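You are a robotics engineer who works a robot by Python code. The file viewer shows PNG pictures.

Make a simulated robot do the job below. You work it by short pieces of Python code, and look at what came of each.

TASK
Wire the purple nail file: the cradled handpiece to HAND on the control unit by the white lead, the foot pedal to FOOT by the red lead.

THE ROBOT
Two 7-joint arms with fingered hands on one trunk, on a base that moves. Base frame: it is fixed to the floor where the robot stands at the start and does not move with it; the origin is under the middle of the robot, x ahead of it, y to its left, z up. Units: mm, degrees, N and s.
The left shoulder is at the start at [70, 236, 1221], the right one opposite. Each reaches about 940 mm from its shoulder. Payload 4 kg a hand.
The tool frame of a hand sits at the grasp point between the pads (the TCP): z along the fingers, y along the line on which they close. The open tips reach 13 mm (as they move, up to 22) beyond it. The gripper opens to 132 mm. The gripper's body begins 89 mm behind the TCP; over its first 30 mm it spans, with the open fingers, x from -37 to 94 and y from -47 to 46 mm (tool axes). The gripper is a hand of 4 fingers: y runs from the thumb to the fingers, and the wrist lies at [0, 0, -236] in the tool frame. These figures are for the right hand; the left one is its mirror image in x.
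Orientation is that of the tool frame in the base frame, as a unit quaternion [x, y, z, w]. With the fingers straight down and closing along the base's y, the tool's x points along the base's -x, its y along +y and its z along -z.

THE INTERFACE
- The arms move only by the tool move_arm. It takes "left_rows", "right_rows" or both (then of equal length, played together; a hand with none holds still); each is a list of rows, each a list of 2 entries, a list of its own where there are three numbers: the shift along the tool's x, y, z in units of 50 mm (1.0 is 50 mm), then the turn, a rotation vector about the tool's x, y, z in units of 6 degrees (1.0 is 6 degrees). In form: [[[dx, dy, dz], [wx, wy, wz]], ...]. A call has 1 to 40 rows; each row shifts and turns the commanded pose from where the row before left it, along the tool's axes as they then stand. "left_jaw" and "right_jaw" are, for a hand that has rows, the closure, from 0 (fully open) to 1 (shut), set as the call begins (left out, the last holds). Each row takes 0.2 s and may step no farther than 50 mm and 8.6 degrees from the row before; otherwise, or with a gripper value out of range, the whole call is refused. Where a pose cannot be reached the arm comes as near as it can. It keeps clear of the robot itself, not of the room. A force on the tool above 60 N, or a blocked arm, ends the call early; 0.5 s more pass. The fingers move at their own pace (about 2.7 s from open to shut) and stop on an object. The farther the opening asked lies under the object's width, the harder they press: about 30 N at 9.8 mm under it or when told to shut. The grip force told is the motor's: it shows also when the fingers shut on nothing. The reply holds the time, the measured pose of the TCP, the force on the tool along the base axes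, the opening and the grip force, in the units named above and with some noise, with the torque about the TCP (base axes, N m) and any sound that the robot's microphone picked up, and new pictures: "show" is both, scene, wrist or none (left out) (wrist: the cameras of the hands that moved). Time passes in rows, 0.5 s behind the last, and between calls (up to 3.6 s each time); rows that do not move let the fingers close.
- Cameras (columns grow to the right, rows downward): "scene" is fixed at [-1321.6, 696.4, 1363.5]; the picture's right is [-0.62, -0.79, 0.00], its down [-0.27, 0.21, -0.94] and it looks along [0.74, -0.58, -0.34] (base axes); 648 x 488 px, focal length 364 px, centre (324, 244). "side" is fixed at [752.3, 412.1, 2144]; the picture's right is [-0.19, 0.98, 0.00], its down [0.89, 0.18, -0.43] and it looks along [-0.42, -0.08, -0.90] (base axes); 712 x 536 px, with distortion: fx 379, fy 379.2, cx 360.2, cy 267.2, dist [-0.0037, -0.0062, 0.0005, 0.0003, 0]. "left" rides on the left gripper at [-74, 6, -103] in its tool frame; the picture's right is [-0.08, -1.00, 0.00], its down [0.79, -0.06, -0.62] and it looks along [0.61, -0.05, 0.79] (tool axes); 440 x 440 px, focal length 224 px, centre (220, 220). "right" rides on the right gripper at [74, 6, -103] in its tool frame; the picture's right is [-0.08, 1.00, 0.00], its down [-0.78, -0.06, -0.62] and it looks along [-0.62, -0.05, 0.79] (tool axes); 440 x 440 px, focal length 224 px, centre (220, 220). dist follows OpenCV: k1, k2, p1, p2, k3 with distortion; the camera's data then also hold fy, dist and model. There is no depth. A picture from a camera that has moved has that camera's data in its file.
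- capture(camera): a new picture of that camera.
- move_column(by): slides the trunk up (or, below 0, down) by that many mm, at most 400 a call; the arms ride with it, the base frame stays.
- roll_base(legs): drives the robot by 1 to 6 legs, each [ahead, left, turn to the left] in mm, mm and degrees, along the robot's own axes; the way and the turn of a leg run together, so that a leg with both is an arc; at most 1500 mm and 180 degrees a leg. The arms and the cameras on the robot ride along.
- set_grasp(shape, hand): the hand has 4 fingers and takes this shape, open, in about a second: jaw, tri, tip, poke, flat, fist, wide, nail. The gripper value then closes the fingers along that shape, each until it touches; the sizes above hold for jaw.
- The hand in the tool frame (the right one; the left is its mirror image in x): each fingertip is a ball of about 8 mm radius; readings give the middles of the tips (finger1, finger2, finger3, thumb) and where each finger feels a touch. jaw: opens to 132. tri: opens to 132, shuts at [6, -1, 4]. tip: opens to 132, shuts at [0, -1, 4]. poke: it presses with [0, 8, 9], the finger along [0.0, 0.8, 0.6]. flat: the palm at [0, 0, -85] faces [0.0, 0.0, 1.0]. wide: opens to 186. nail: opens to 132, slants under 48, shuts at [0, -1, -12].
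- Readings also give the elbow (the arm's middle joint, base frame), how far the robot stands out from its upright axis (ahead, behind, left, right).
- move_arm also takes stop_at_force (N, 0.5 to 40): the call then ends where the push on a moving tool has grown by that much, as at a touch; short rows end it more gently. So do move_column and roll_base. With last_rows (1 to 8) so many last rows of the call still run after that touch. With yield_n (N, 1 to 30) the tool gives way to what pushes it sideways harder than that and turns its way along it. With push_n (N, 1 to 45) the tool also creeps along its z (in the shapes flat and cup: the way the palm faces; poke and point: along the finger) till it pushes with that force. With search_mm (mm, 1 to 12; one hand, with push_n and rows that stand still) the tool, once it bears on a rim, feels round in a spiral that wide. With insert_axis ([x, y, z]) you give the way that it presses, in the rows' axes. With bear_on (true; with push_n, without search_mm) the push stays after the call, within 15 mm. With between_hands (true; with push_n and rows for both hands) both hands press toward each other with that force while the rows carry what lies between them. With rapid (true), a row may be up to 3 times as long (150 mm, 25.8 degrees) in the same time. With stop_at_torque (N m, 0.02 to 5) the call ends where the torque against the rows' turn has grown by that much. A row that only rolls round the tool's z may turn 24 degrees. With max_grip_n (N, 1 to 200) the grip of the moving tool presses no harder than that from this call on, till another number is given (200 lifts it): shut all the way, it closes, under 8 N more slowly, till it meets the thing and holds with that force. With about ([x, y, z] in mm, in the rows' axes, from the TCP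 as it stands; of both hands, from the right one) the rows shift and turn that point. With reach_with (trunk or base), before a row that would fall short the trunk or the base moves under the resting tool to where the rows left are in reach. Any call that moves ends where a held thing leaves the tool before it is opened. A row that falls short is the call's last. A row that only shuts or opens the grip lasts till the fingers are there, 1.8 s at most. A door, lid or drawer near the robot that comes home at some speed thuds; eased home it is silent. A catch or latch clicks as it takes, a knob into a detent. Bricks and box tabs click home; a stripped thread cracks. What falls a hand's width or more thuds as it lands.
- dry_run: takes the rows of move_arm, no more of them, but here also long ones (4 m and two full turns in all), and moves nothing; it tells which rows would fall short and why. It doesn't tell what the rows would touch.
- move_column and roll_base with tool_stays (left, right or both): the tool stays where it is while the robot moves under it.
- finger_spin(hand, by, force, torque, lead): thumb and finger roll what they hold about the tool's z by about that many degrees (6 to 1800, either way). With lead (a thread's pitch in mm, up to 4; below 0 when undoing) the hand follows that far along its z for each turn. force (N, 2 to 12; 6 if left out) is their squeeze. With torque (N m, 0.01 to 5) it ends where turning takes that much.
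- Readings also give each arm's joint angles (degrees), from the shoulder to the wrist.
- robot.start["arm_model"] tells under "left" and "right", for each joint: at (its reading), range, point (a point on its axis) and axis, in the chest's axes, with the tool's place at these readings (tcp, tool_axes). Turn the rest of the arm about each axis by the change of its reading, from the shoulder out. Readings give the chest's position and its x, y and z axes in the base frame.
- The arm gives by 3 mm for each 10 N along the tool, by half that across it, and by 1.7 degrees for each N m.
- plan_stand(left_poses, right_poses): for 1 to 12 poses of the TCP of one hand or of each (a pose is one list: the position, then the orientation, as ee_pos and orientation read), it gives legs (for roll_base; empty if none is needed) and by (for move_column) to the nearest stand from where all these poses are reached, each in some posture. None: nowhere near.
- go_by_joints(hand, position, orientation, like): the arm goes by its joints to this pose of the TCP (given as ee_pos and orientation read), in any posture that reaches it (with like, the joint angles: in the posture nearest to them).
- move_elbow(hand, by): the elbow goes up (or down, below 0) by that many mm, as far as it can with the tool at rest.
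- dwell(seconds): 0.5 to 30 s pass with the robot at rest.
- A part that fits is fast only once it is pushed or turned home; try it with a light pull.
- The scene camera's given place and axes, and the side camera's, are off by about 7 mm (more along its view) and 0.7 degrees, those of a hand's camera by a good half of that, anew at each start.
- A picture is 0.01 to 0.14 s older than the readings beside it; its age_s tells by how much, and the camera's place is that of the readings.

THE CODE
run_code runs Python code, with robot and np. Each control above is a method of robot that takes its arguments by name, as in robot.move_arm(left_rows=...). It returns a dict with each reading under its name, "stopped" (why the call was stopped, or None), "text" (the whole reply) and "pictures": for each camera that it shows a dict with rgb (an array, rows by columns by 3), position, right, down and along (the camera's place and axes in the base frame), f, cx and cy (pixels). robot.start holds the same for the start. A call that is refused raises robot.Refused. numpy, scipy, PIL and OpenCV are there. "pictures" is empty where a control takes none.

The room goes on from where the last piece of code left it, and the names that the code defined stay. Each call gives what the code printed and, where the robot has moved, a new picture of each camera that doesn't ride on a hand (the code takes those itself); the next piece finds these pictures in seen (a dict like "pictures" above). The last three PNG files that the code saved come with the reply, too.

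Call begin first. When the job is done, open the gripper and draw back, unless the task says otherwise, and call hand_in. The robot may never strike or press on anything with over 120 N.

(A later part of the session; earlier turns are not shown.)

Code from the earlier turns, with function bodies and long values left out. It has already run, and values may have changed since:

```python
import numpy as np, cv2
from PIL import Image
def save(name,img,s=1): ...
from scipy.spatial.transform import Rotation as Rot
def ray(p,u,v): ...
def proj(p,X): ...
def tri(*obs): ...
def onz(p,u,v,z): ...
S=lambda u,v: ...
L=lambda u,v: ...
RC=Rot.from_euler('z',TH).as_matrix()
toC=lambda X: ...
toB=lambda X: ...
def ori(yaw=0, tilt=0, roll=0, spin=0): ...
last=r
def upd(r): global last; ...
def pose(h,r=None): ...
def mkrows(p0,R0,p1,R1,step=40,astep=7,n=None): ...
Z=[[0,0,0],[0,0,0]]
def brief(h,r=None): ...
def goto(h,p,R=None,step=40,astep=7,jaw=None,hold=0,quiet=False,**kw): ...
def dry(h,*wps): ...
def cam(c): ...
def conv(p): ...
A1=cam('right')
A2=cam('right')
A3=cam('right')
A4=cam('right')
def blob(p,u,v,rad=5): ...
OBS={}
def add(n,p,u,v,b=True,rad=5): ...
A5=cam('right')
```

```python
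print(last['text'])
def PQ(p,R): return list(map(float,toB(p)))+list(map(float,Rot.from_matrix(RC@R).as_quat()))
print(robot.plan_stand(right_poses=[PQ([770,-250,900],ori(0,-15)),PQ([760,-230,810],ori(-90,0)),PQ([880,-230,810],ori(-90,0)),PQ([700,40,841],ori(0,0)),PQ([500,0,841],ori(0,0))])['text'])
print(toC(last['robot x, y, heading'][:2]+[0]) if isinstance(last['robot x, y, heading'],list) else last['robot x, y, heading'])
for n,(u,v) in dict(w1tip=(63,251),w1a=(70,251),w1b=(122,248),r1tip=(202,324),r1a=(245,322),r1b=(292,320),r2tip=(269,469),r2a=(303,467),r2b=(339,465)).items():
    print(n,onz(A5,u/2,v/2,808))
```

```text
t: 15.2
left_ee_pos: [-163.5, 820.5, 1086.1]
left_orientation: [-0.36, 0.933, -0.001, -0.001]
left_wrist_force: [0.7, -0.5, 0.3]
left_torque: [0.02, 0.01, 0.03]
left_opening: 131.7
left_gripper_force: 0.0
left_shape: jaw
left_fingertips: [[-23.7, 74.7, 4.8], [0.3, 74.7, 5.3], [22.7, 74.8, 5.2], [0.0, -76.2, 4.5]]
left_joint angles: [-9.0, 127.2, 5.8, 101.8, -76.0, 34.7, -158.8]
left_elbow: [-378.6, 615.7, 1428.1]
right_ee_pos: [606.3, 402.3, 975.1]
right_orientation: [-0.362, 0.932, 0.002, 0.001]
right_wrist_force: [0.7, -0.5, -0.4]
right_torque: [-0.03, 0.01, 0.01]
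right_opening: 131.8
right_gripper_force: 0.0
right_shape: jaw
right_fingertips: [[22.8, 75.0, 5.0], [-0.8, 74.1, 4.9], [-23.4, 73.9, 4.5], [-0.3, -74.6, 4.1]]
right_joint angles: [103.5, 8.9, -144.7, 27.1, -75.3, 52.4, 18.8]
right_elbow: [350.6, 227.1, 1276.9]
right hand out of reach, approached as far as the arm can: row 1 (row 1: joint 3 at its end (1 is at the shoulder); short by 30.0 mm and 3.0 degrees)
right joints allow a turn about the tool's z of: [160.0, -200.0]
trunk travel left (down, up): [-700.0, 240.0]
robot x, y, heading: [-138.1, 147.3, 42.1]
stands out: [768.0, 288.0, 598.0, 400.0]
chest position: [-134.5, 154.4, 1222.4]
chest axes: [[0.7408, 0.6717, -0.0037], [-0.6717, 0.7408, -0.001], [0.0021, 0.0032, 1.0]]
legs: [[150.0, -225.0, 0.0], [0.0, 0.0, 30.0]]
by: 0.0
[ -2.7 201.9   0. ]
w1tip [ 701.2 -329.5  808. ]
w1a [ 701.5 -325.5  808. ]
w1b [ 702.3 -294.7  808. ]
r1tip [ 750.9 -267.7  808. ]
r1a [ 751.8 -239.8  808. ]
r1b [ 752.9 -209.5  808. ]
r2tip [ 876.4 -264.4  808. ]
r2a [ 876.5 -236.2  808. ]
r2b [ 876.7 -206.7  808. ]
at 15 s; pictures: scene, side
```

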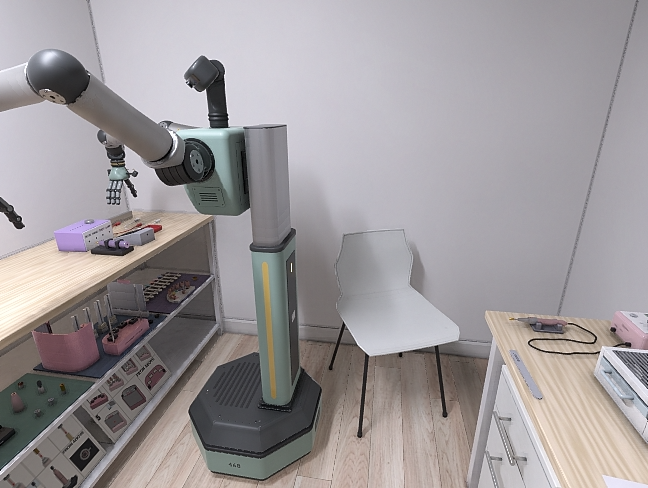

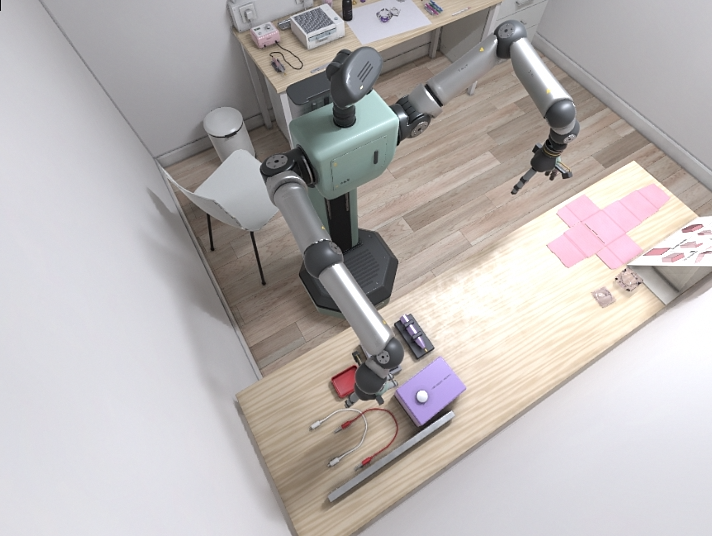

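```python
goto('right',[640,-100,1000],ori(0,0))
r=upd(robot.roll_base(legs=[[125,-110,0]])); brief('right'); print(r['robot x, y, heading'],r['stands out'])
for s in ['tri','tip','nail']:
    r=upd(robot.set_grasp(shape=s,hand='right')); print(s,r['right_fingertips'],r['right_opening'])
    r=upd(robot.move_arm(right_rows=[Z]*3,right_jaw=0.85)); print(s,r['right_fingertips'],r['right_opening'])
    save(s+'.png',cam('right')['rgb'],2)
```

```text
right t 16.8 p [639.8 -99.7 998.6] z [-0.001, -0.004, -1.0] y [0.002, 1.0, -0.004] F [-0.6 -0.7  0.7] T [0.01, 0.0, -0.03] open 131.8 gf 0.0 elb [ 357.5 -182.5 1344.1] stop None
right t 18.9 p [ 764.7 -213.3  999.9] z [-0.003, -0.003, -1.0] y [0.002, 1.0, -0.003] F [ 0.2 -0.6  0.2] T [-0.02, 0.02, 0.01] open 131.8 gf 0.0 elb [ 483.9 -295.9 1344.8] stop None
[32.2, 154.6, 42.0] [695.0, 288.0, 597.0, 469.0]
tri [[22.8, 75.0, 5.0], [-0.8, 74.1, 4.9], [-22.8, 100.9, -11.1], [-0.6, -75.8, 4.0]] 131.9
tri [[22.8, 17.4, 5.0], [-0.5, 18.2, 5.0], [-22.8, 98.7, -7.8], [-0.6, -18.8, 3.4]] 19.1
tip [[23.6, 99.8, -10.2], [-0.3, 72.8, 6.3], [-22.8, 102.1, -11.3], [-0.3, -72.3, 5.0]] 132.1
tip [[23.1, 102.8, -12.0], [0.4, 17.3, 5.2], [-24.0, 103.9, -13.2], [-0.7, -18.7, 3.9]] 18.8
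nail [[23.1, 102.8, -12.0], [-0.2, 73.0, 5.8], [-24.0, 103.9, -13.2], [0.3, -72.8, 5.0]] 132.1
nail [[22.7, 102.1, -11.7], [0.0, 17.3, -11.4], [-22.5, 101.2, -11.6], [0.4, -18.9, -12.8]] 19.9
at 31 s; pictures: scene, side, tri.png, tip.png, nail.png
```

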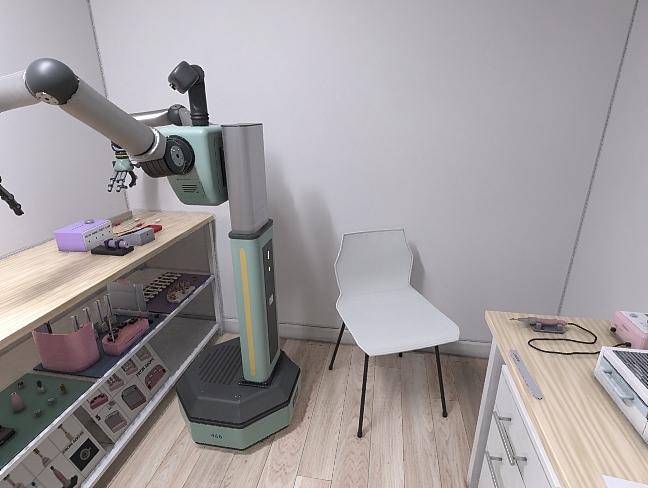

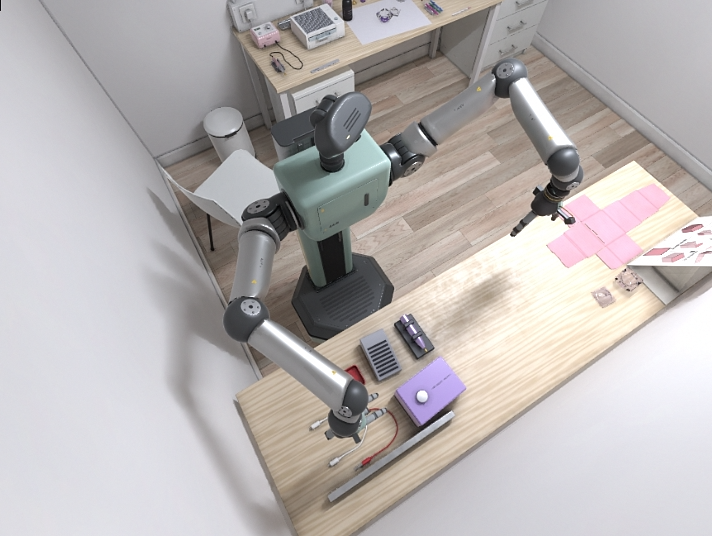

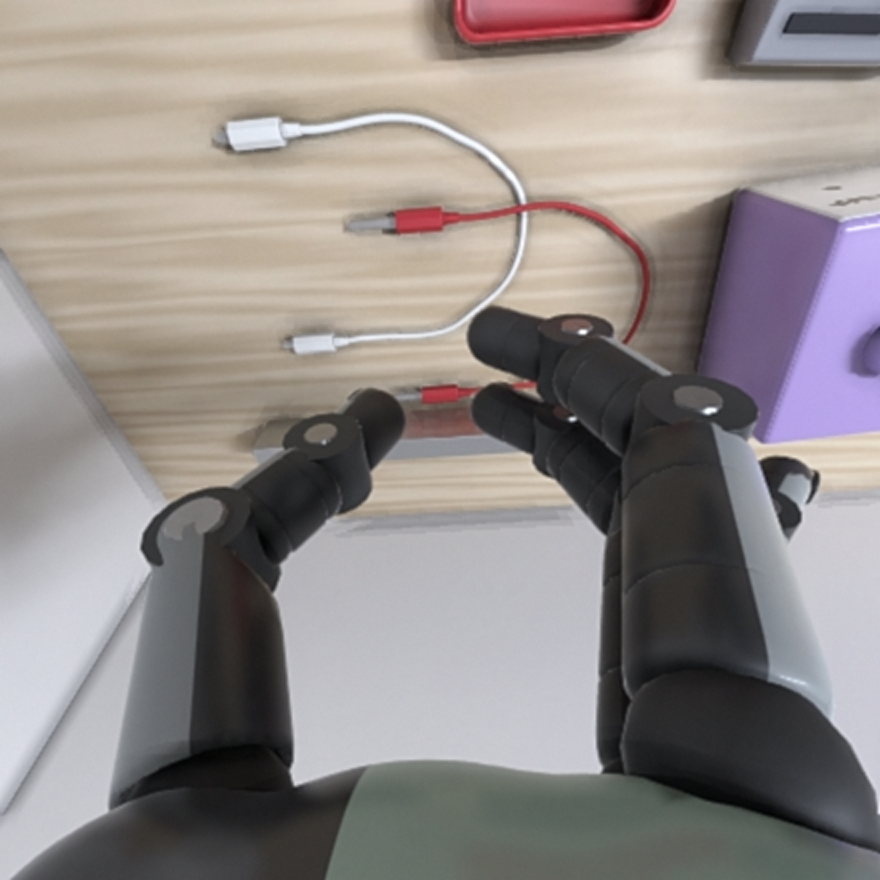

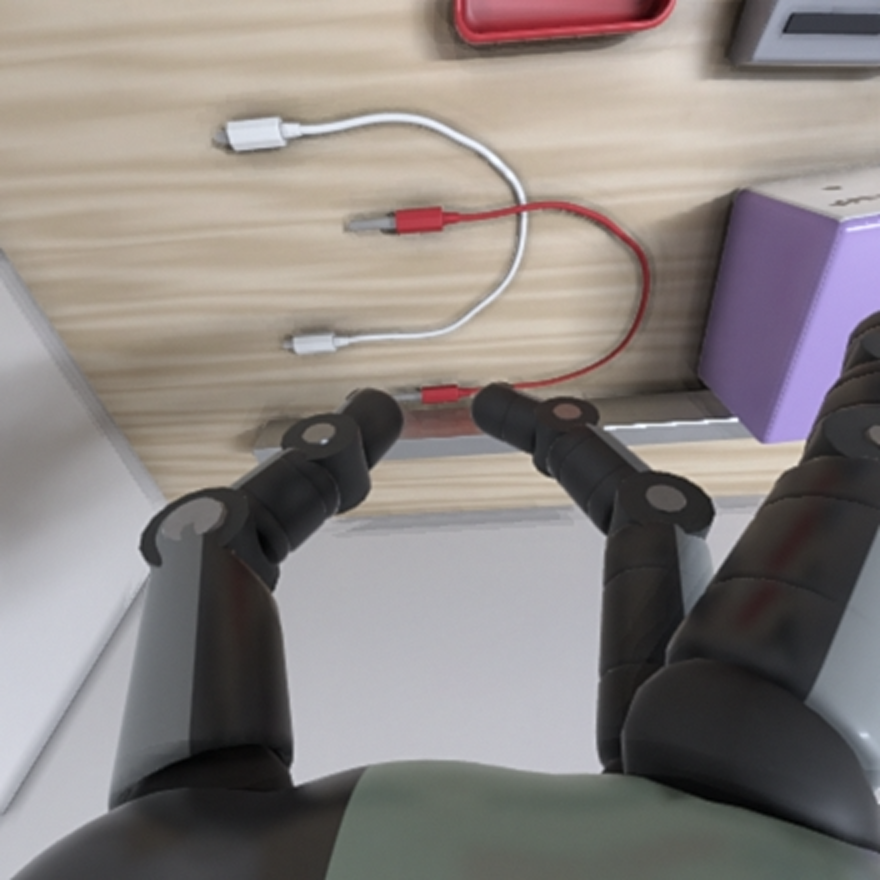

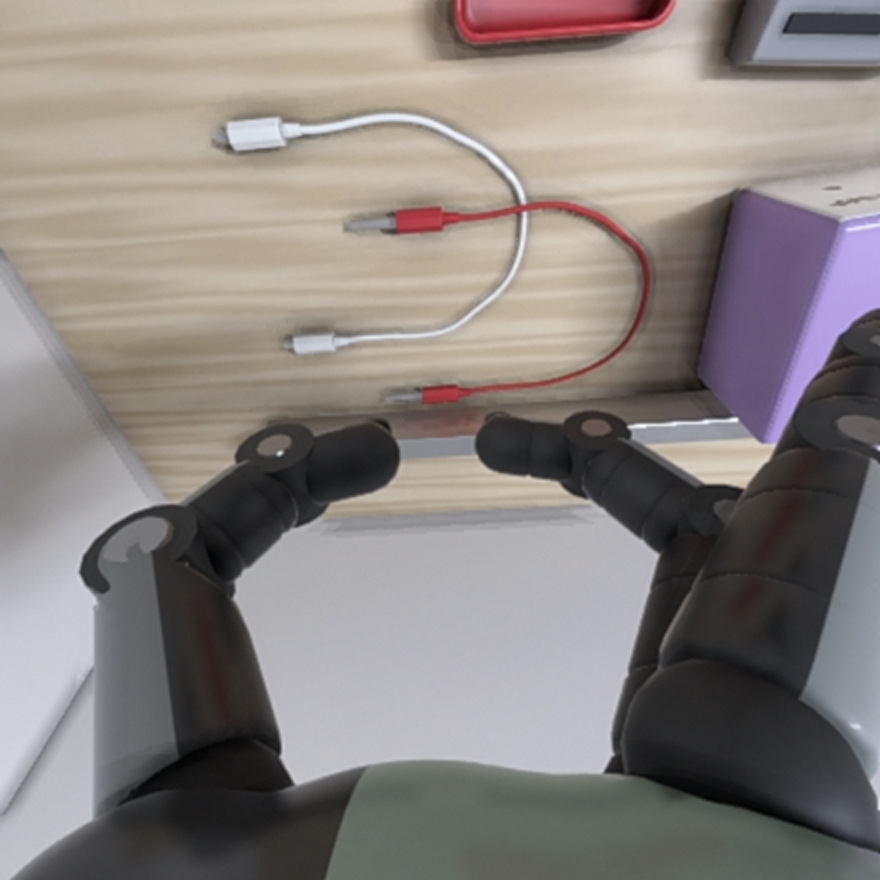

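```python
A6=cam('right')
r=upd(robot.set_grasp(shape='tip',hand='right'))
dry('right',([751,-225,900],ori(-90,15)),([751,-225,812],ori(-90,20)),([751,-225,950],ori(-90,20)),([690,36,950],ori(4.7,20,25)),([690,36,841],ori(4.7,20,25)))
print(last['right_joint angles'])
```

```text
every row is in reach
right fingertips at the last pose, as now bent (base frame): [[402.0, 536.0, 887.0], [438.0, 541.0, 866.0], [435.0, 564.0, 902.0], [534.0, 451.0, 805.0]]
[116.1, 29.8, -125.5, 69.6, -77.6, 28.4, 35.8]
at 32 s; pictures: scene, side
```

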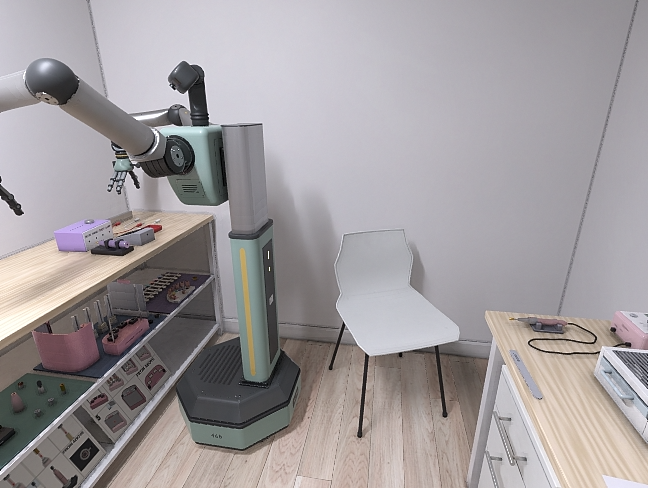

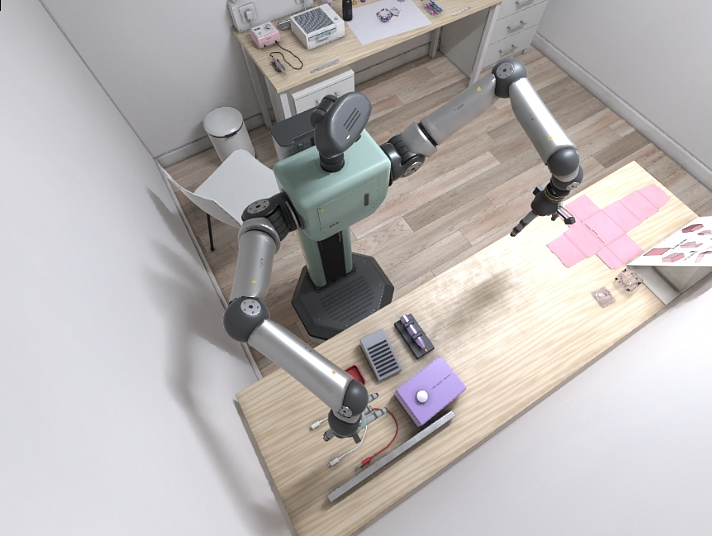

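```python
def crop(p,X,half=50,s=8,marks=(),name=None):
    c=proj(p,X) if len(X)==3 else np.array(X,float)
    x0,y0=int(c[0])-half,int(c[1])-half
    M=np.array([[s,0,-x0*s+s/2-.5],[0,s,-y0*s+s/2-.5]],float)
    im=cv2.warpAffine(p['rgb'],M,(2*half*s,2*half*s),flags=cv2.INTER_CUBIC)
    for k in range((x0//10+1)*10,x0+2*half,10):
        cv2.line(im,((k-x0)*s,0),((k-x0)*s,8),(255,255,0),1); cv2.putText(im,str(k),((k-x0)*s-12,20),0,.38,(0,0,255),1)
    for k in range((y0//10+1)*10,y0+2*half,10):
        cv2.line(im,(0,(k-y0)*s),(8,(k-y0)*s),(255,255,0),1); cv2.putText(im,str(k),(10,(k-y0)*s+4),0,.38,(0,0,255),1)
    for m in marks:
        q=proj(p,m) if len(m)==3 else m
        cv2.drawMarker(im,(int((q[0]-x0)*s),int((q[1]-y0)*s)),(0,255,0),cv2.MARKER_CROSS,9,1)
    print('crop origin',x0,y0,'scale',s)
    if name: Image.fromarray(im).save(name)
    return im
goto('right',[770,-255,865],ori(0,-10),hold=2); print(last['stands out'])
A7=cam('right'); save('a7.png',A7['rgb'],2)
goto('right',[751,-255,865],ori(-90,0),hold=2); print(last['stands out'],last['right_joint angles'])
A8=cam('right'); save('a8.png',A8['rgb'],2)
```

```text
right t 33.8 p [ 772.1 -254.6  865.4] z [-0.176, 0.004, -0.984] y [0.005, 1.0, 0.004] F [-0.3 -0.   0.6] T [0.01, 0.01, 0.04] open 131.6 gf 0.1 elb [ 531.4 -227.9 1240.5] stop None
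[744.0, 288.0, 597.0, 432.0]
right t 36.8 p [ 750.4 -253.4  863.5] z [0.005, -0.007, -1.0] y [1.0, 0.001, 0.005] F [ 0.1  0.2 -1.1] T [0.01, -0.01, 0.03] open 131.6 gf 0.1 elb [ 482.2 -342.3 1246. ] stop None
[739.0, 288.0, 597.0, 510.0] [98.1, 38.9, -113.8, 70.3, -74.1, 11.7, 121.5]
at 37 s; pictures: scene, side, a7.png, a8.png
```

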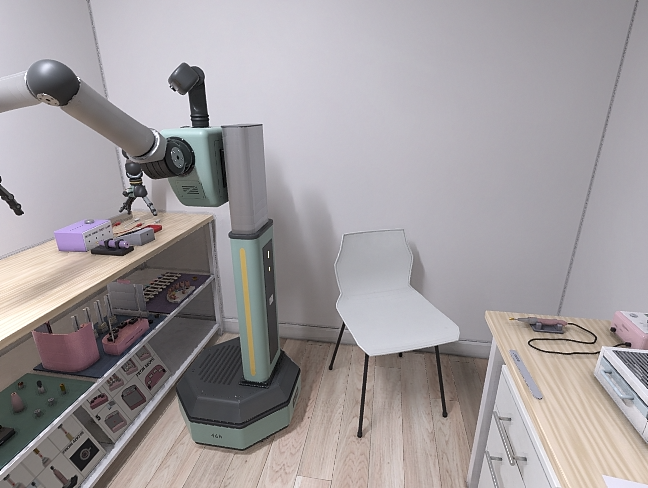

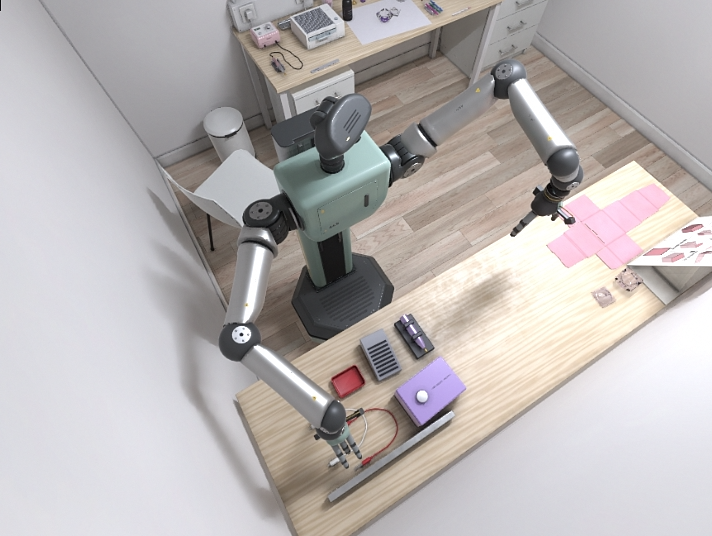

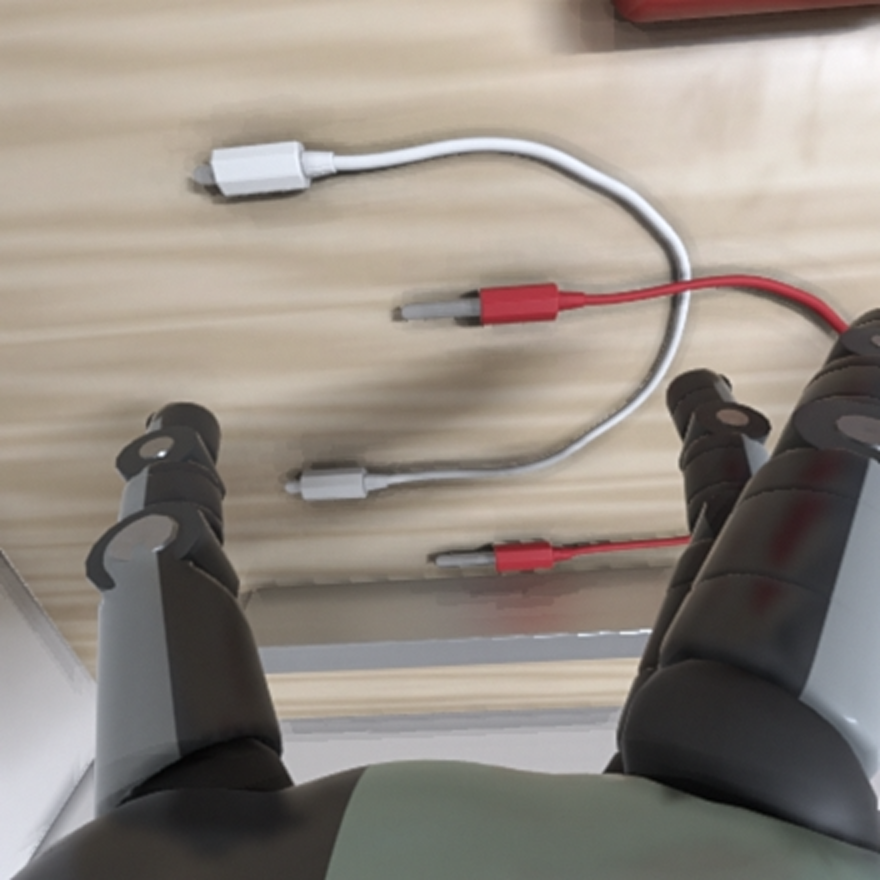

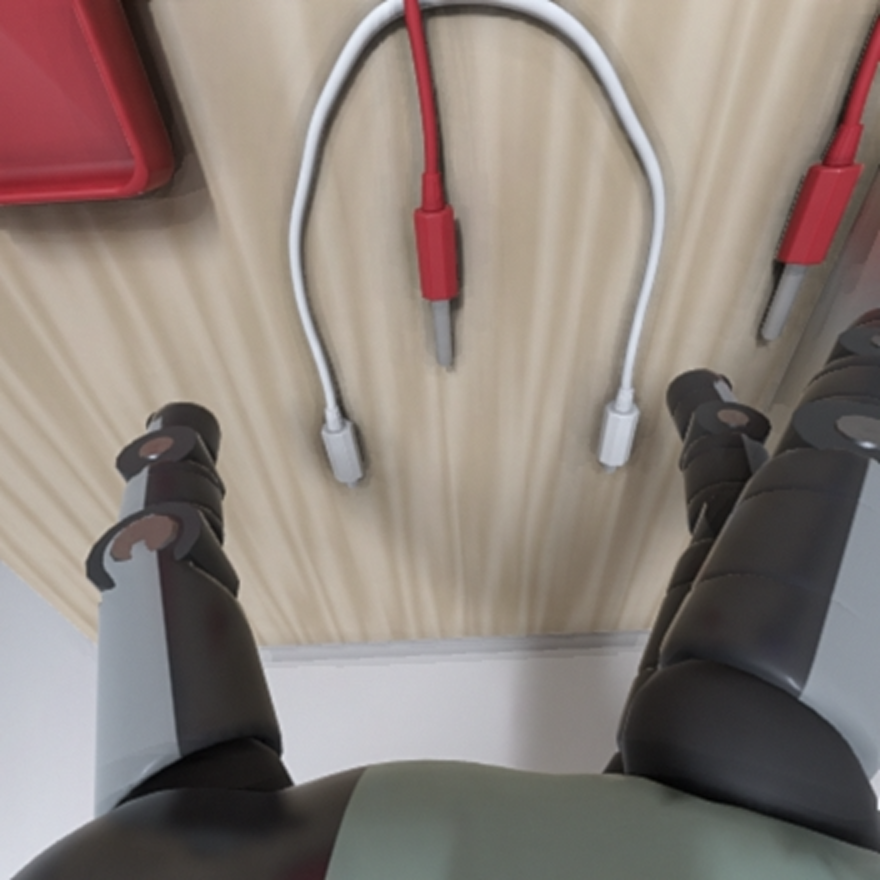

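```python
print('wall',onz(A8,150,327,803),onz(A8,300,317,803), 'rail',onz(A7,130,295,803),onz(A7,320,284,803))
crop(A7,(250,152),60,7,name='c1.png');crop(A8,(218,140),60,7,name='c2.png');crop(A7,(135,85),50,8,name='c3.png')
```

```text
wall [ 624.9 -505.3  803. ] [ 845.8 -495.9  803. ] rail [ 892.9 -364.2  803. ] [ 891.5 -160.6  803. ]
crop origin 190 92 scale 7
crop origin 158 80 scale 7
crop origin 85 35 scale 8
at 37 s; pictures: c1.png, c2.png, c3.png
```

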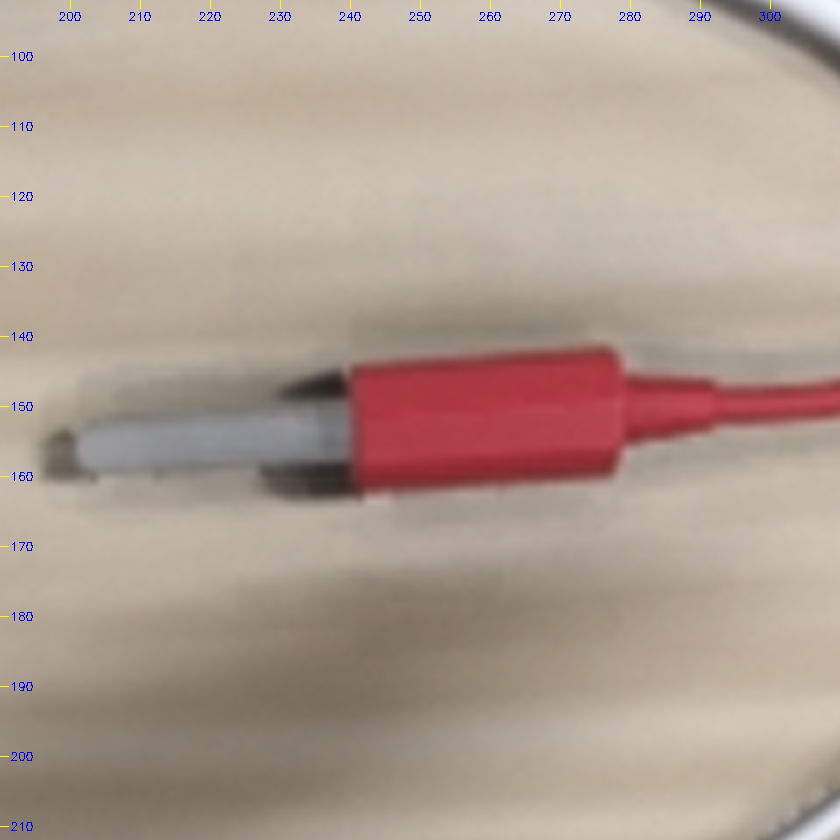

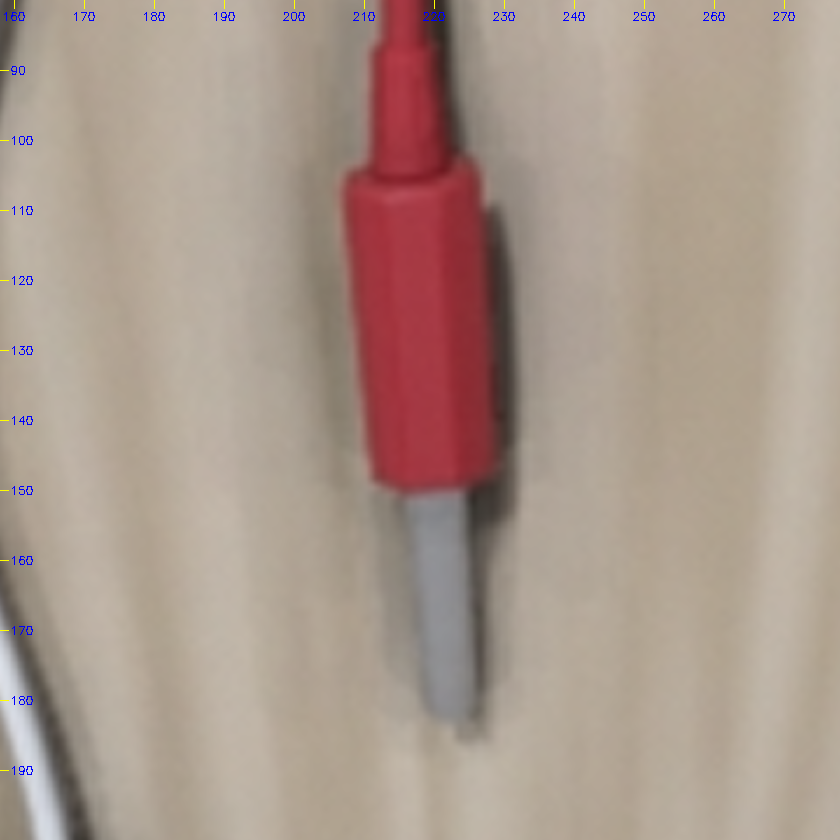

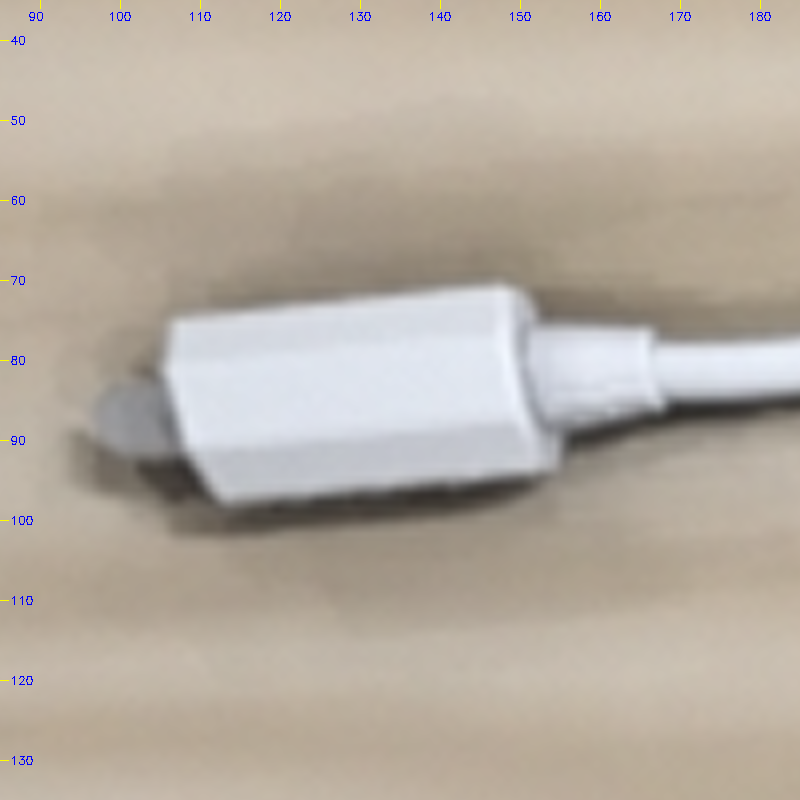

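```python
goto('right',[730,-200,980],ori(-30,5))
V=[]
for p,R in [([700,-60,950],ori(40,10)),([680,40,950],ori(0,15,25)),([700,170,950],ori(-45,10)),([680,60,950],ori(0,15,-25)),([520,60,950],ori(0,10))]:
    goto('right',p,R,hold=3); V.append(cam('right'))
dry('right',([500,0,870],ori(0,20)),([500,130,870],ori(0,20)))
save('v.png',np.vstack([np.hstack([v['rgb'] for v in V[:3]]),np.hstack([v['rgb'] for v in V[3:]]+[V[0]['rgb']*0])]))
```

```text
right t 39.7 p [ 729.1 -202.5  981.3] z [0.074, -0.041, -0.996] y [0.496, 0.868, 0.001] F [-1.1 -0.9  0.3] T [0.01, 0.0, 0.01] open 131.6 gf 0.1 elb [ 459.8 -338.6 1334.8] stop None
right t 43.0 p [700.  -60.2 950.3] z [0.136, 0.111, -0.985] y [-0.642, 0.767, -0.002] F [-0.5 -0.2  0.4] T [-0.01, -0.01, -0.01] open 131.6 gf 0.1 elb [ 480.1 -308.3 1337.9] stop None
right t 45.1 p [680.9  40.8 948.7] z [0.251, 0.412, -0.876] y [-0.001, 0.905, 0.425] F [ 0.1 -0.2 -1.1] T [-0.01, -0.01, 0.0] open 131.6 gf 0.0 elb [ 477.1 -337.1 1283. ] stop None
right t 47.8 p [697.3 170.3 952.3] z [0.124, -0.127, -0.984] y [0.709, 0.705, -0.002] F [-0.7 -0.7 -0.5] T [-0.01, 0.01, -0.02] open 131.6 gf 0.1 elb [ 504.6  -35.  1326.7] stop None
right t 50.1 p [682.9  60.5 950.1] z [0.258, -0.407, -0.876] y [0.005, 0.907, -0.42] F [ 0.3 -0.7 -0.6] T [0.01, -0.01, 0.0] open 131.6 gf 0.0 elb [ 492.   -39.5 1369.9] stop None
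right t 52.1 p [520.   57.7 947.7] z [0.174, -0.003, -0.985] y [0.001, 1.0, -0.003] F [0.3 0.  0.2] T [-0.04, 0.02, -0.01] open 131.6 gf 0.0 elb [ 492.6 -189.4 1392.2] stop None
every row is in reach
right fingertips at the last pose, as now bent (base frame): [[192.0, 491.0, 873.0], [231.0, 489.0, 866.0], [223.0, 521.0, 890.0], [333.0, 379.0, 867.0]]
at 52 s; pictures: scene, side, v.png
```

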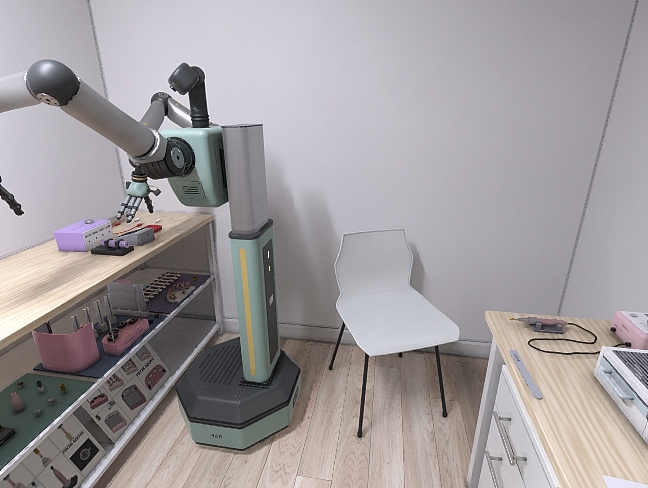

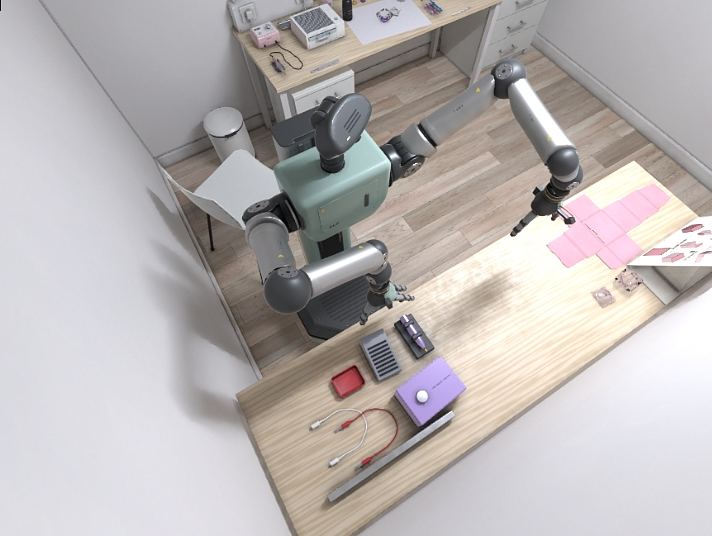

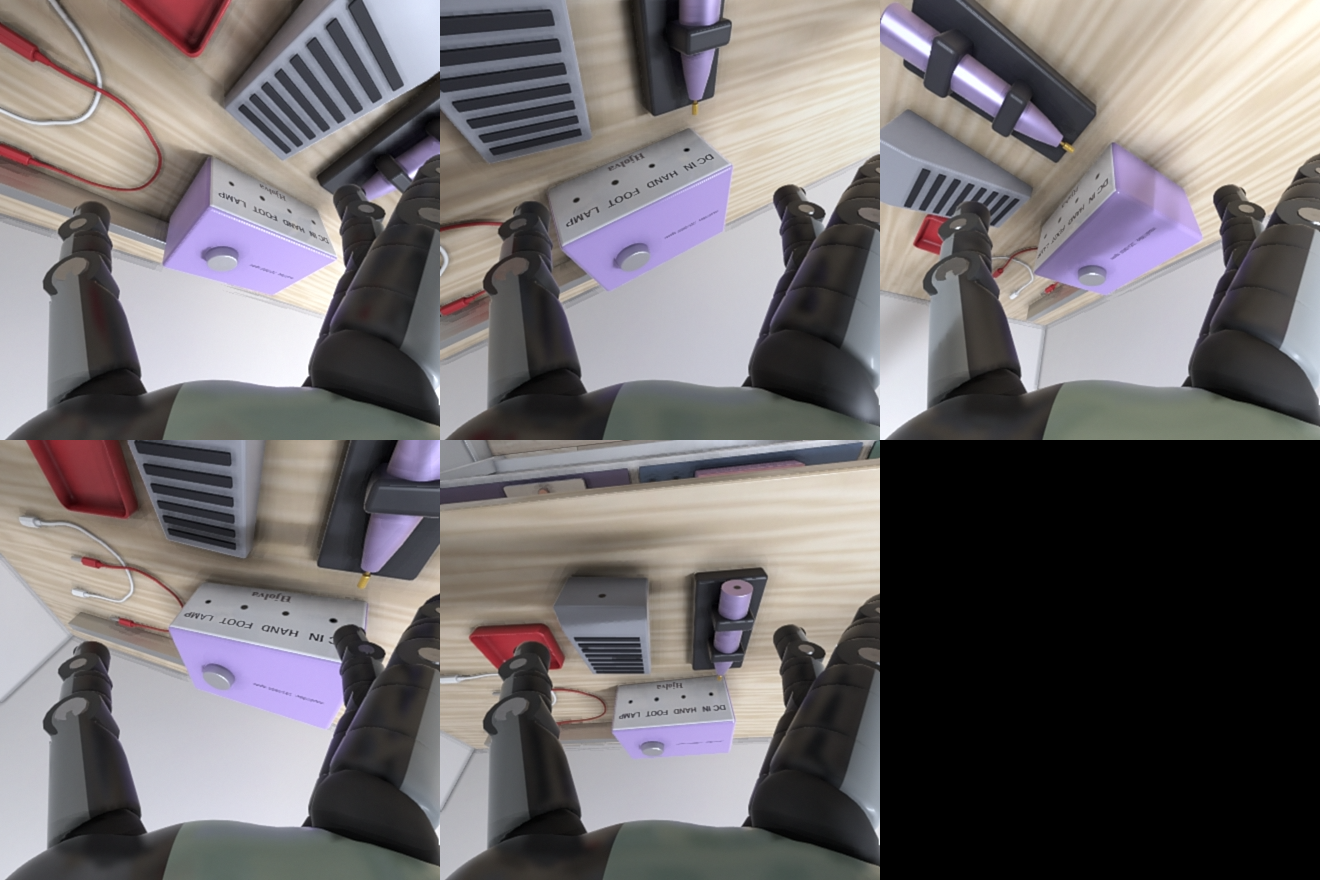

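```python
for p,R in [([500,-10,880],ori(10,15)),([500,130,880],ori(-10,15)),([520,130,930],ori(20,0)),([520,0,930],ori(-25,0))]:
    goto('right',p,R,hold=3); V.append(cam('right'))
save('v.png',np.vstack([np.hstack([v['rgb'] for v in V[5:7]]),np.hstack([v['rgb'] for v in V[7:9]])]),1.5)
X0={n:tri(*OBS[n])[0] for n in OBS}
SO=['DC','HAND','FOOT','LAMP','PED','HP']
OB={n:[] for n in SO}
tiles=[]
for i,p in enumerate(V):
    row=[]
    for n in SO:
        q=proj(p,X0[n]); t=np.zeros((105,105,3),np.uint8)
        if (X0[n]-p['position'])@p['along']>0 and 15<q[0]<425 and 15<q[1]<425:
            try:
                u,v=blob(p,q[0]-.5,q[1]-.5,7 if n in('PED','HP') else 5)
                OB[n].append((p,u,v,i))
                t=cv2.resize(p['rgb'][int(v)-10:int(v)+11,int(u)-10:int(u)+11],None,fx=5,fy=5,interpolation=cv2.INTER_CUBIC)
                print(i,n,np.array([u,v])-q,end='; ')
            except Exception as e: pass
        row.append(t)
    print(); tiles.append(np.vstack(row))
save('t.png',np.hstack(tiles))
```

```text
right t 53.3 p [498.1  -7.4 880.9] z [0.253, 0.047, -0.966] y [-0.177, 0.984, 0.001] F [-0.9  0.5  0.3] T [0.01, 0.01, 0.01] open 131.6 gf 0.1 elb [ 503.3 -237.1 1351.6] stop None
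right t 55.0 p [499.6 125.7 879.7] z [0.26, -0.045, -0.965] y [0.167, 0.986, -0.001] F [ 0.5 -0.7  0.6] T [0.01, 0.01, 0.02] open 131.6 gf 0.0 elb [ 514.8  -72.6 1338.2] stop None
right t 56.6 p [521.  133.5 930.6] z [-0.004, 0.009, -1.0] y [-0.336, 0.942, 0.01] F [-0.3  0.7  0.7] T [0.02, 0.02, -0.01] open 131.6 gf 0.0 elb [ 509.3 -134.6 1366.3] stop None
right t 58.9 p [520.5  -1.3 930.9] z [0.0, 0.0, -1.0] y [0.418, 0.909, 0.0] F [ 0.1 -0.2 -0.6] T [0.0, 0.0, 0.02] open 131.6 gf 0.1 elb [ 491.8 -262.4 1357.4] stop None
0 DC [-2.2 -0.5]; 0 HAND [-2.5 -0.5]; 0 FOOT [-2.6 -0.6]; 0 LAMP [-3.  -0.7]; 
1 DC [-0.3  2. ]; 1 HAND [-0.4  2.2]; 1 FOOT [-0.5  2.1]; 1 LAMP [-0.6  2.2]; 
2 DC [0.4 2.6]; 2 HAND [-4.1 -2.3]; 2 FOOT [-5.7 -3.4]; 2 LAMP [-4.1 -3.6]; 
3 DC [-1.8  1.6]; 3 HAND [-1.6  1.5]; 3 FOOT [-1.3  1.1]; 3 LAMP [-1.3  1. ]; 
4 DC [ 0.5 -0.5]; 4 HAND [ 0.4 -0.6]; 4 FOOT [ 0.4 -0.7]; 4 LAMP [ 0.4 -0.6]; 4 PED [ 0.3 -0.9]; 4 HP [ 1.7 -4.6]; 
5 DC [-0.3  0.4]; 5 HAND [-0.2  0.5]; 5 FOOT [-0.3  0.2]; 5 LAMP [-0.2  0.2]; 5 PED [-1.2  0.7]; 5 HP [0.5 9.5]; 
6 DC [ 0.9 -0.6]; 6 HAND [ 0.9 -0.5]; 6 FOOT [ 0.8 -0.6]; 6 LAMP [ 0.8 -0.5]; 6 PED [-11.5   6.7]; 6 HP [ 1.7 -0.8]; 
7 DC [-0.8  0.8]; 7 HAND [-0.9  0.8]; 7 FOOT [-9.7  7.4]; 7 LAMP [9.6 1.9]; 7 PED [-1.4  1.3]; 7 HP [ 1.7 -9.4]; 
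8 DC [ 3.2 -6.4]; 8 HAND [ 2.5 -2.5]; 8 FOOT [0.5 0.8]; 8 LAMP [0.2 0.8]; 8 PED [0.2 1.1]; 8 HP [-3.1 -9.3];
at 59 s; pictures: scene, side, v.png, t.png
```

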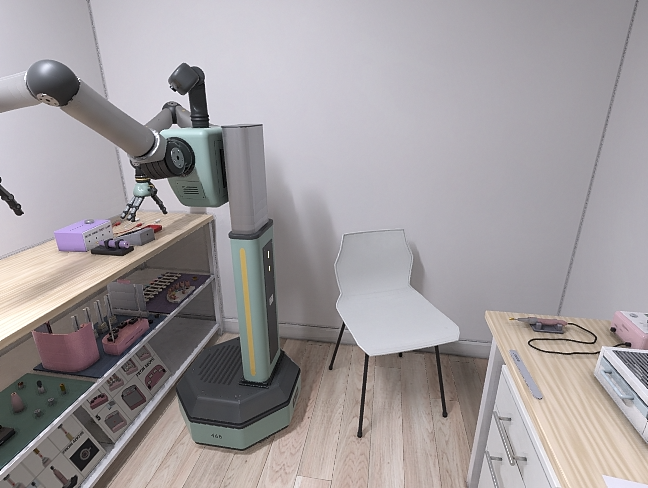

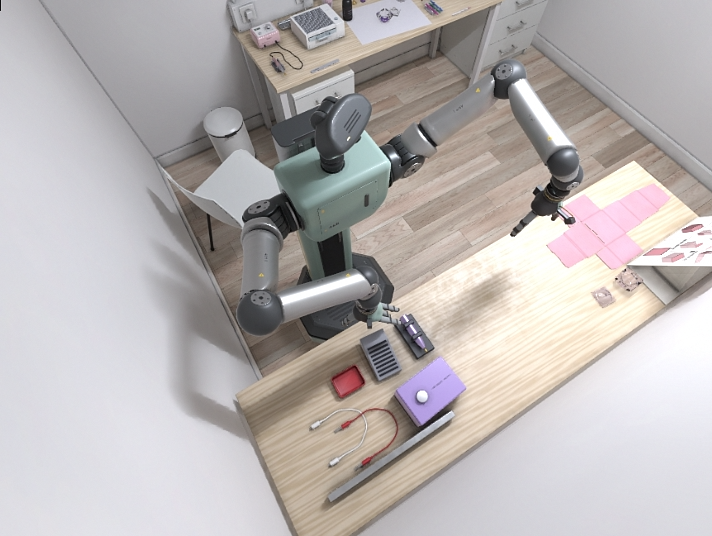

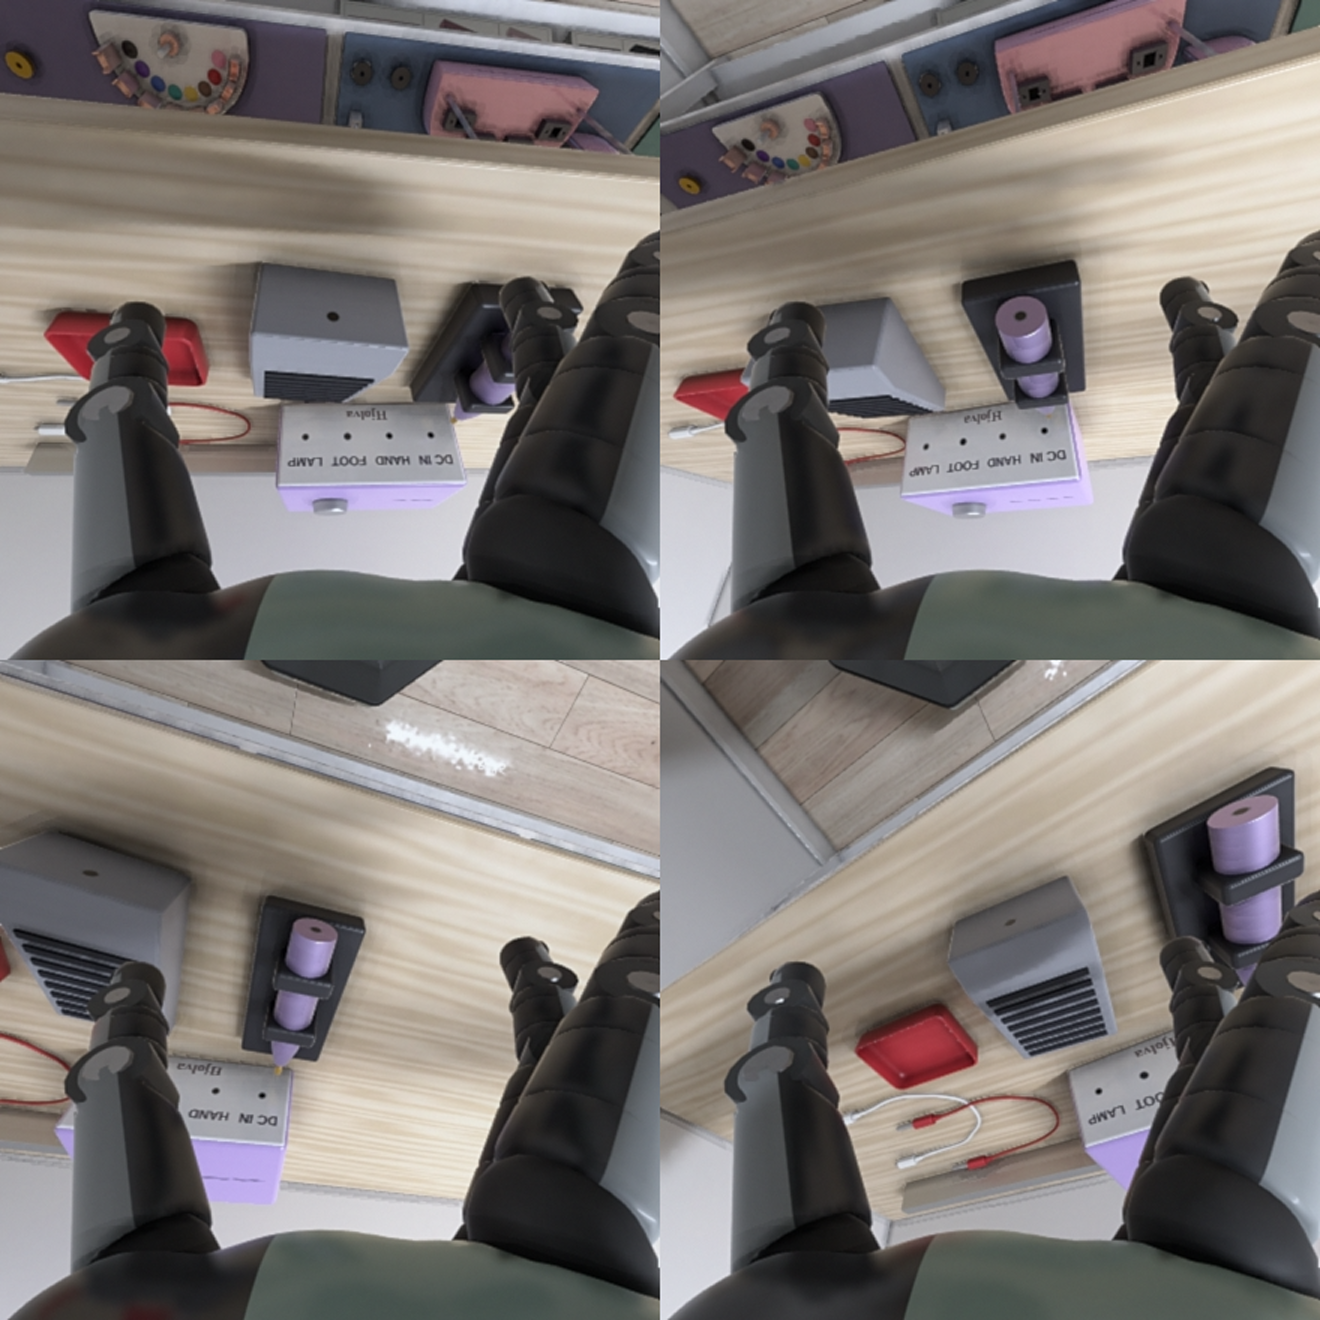

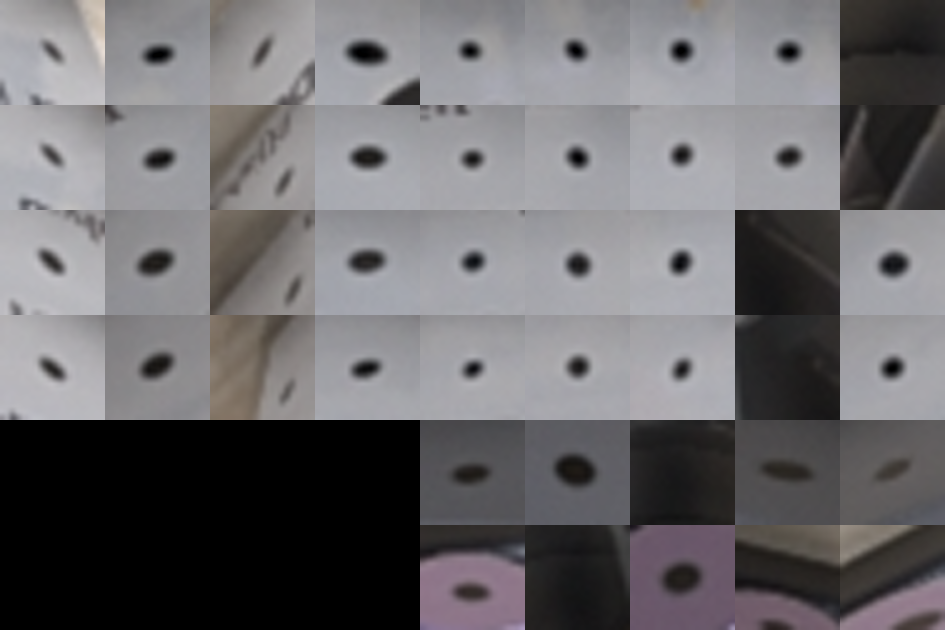

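```python
from scipy.optimize import least_squares
bad={(2,'HAND'),(2,'FOOT'),(2,'LAMP'),(4,'HP'),(5,'HP'),(6,'PED'),(7,'FOOT'),(7,'LAMP'),(7,'HP'),(8,'DC'),(8,'HAND'),(8,'HP')}
G={n:[(p,u,v) for p,u,v,i in OB[n] if (i,n) not in bad] for n in SO}
G['HP']+=[(V[4],)+blob(V[4],297.5,147.3,4),(V[7],)+blob(V[7],210.5,179,4),(V[8],387.5,101.0)]
for n,q in [('HAND',(193,205)),('FOOT',(178,222))]: G[n].append((V[2],)+blob(V[2],q[0],q[1],3))
for n in SO: G[n]+=OBS[n]
G['r1tip']=[(A7,201,156.2),(A8,222.6,182.6)]
G['r1sr']=[(A7,292.3,149.8),(A8,215.5,87.0)]
def corr(p,x):
    q=dict(p); M=np.c_[p['right'],p['down'],p['along']]
    q['position']=p['position']+M@x[:3]; M2=M@Rot.from_rotvec(np.radians(x[3:6])).as_matrix()
    q['right'],q['down'],q['along']=M2.T
    return q
names=list(G)
def res(x):
    out=[]
    for i,n in enumerate(names):
        for p,u,v in G[n]:
            w=0.4 if any(p is a for a in (A1,A2,A3,A4)) else 1
            out+=list((proj(corr(p,x),x[6+3*i:9+3*i])-[u,v])*w/0.3)
    return np.r_[out,x[:3]/3,x[3:6]/0.4]
x0=np.r_[np.zeros(6),np.concatenate([tri(*G[n])[0] for n in names])]
s=least_squares(res,x0,loss='soft_l1')
cov=np.linalg.inv(s.jac.T@s.jac); sd=np.sqrt(np.diag(cov))
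print(np.round(s.x[:6],2).tolist(),np.round(sd[:6],2).tolist(),np.sqrt(np.mean(s.fun**2)))
CR=s.x[:6].copy(); X={}
for i,n in enumerate(names):
    X[n]=s.x[6+3*i:9+3*i]; print(n,X[n],sd[6+3*i:9+3*i],[np.round(np.linalg.norm(proj(corr(p,CR),X[n])-[u,v]),1).item() for p,u,v in G[n]])
for n in OBS:
    if n not in SO: X[n],e=tri(*[(corr(p,CR),u,v) for p,u,v in OBS[n]]); print(n,X[n],e)
```

```text
[0.81, -1.88, 1.1, -0.65, -0.37, 0.24] [0.41, 0.73, 0.32, 0.14, 0.1, 0.06] 1.5066254468008322
DC [737.5 121.6 842.2] [0.7 0.4 0.6] [1.3, 0.1, 1.1, 0.2, 1.0, 0.5, 1.1, 0.3, 0.5, 1.2, 0.4, 1.5]
HAND [740.9  78.  842.3] [0.7 0.3 0.6] [1.3, 0.1, 0.3, 1.0, 0.5, 0.9, 0.4, 1.2, 0.4, 1.1, 0.4, 1.6]
FOOT [744.5  34.4 841.8] [0.7 0.3 0.6] [0.9, 0.2, 0.4, 0.9, 0.5, 0.4, 0.3, 1.4, 0.2, 1.1, 0.6, 1.5]
LAMP [748.5  -9.4 841.3] [0.6 0.3 0.5] [0.7, 0.4, 0.3, 0.6, 0.7, 0.0, 0.5, 0.2, 1.2, 0.8, 1.5]
PED [548.1  -1.1 841. ] [0.4 0.3 0.6] [1.6, 0.4, 0.1, 0.4, 0.7, 1.9, 0.9]
HP [552.1 131.3 838.5] [0.5 0.3 0.7] [0.4, 1.5, 0.5, 0.1, 0.3, 2.4]
r1tip [ 750.4 -268.3  808.6] [0.2 0.4 1.3] [0.1, 0.1]
r1sr [ 751.1 -201.9  811. ] [0.2 0.2 1.3] [0.1, 0.1]
uTR [749.9 -34.  888.5] [0.8, 1.3, 0.7, 1.0]
uTL [735.2 147.3 889.1] [0.9, 1.1, 1.4, 1.1]
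uBL [734.4 148.1 810.4] [0.8, 0.7, 1.5]
uBR [745.3 -31.9 807. ] [0.2, 2.1, 2.0]
pBR [545.  -42.9 802.4] [0.8, 0.5, 0.6]
pBL [552.6  42.2 803.8] [1.1, 0.7, 0.6]
pTR [545.6 -44.  855.9] [0.7, 0.3, 0.7]
pTL [552.4  42.7 856.9] [1.3, 0.3, 1.1]
pfR [692.7 -57.7 820.4] [0.3, 0.3]
pfL [698.7  28.5 822.8] [0.9, 0.9]
bit [697.4 130.9 843.8] [0.3, 0.3, 0.6]
cfR [697.2  94.6 820.8] [0.9, 0.6, 0.5]
cfL [698.6 165.6 821.5] [1.3, 0.2, 1.2]
at 59 s; pictures: none, as the robot has not moved
```

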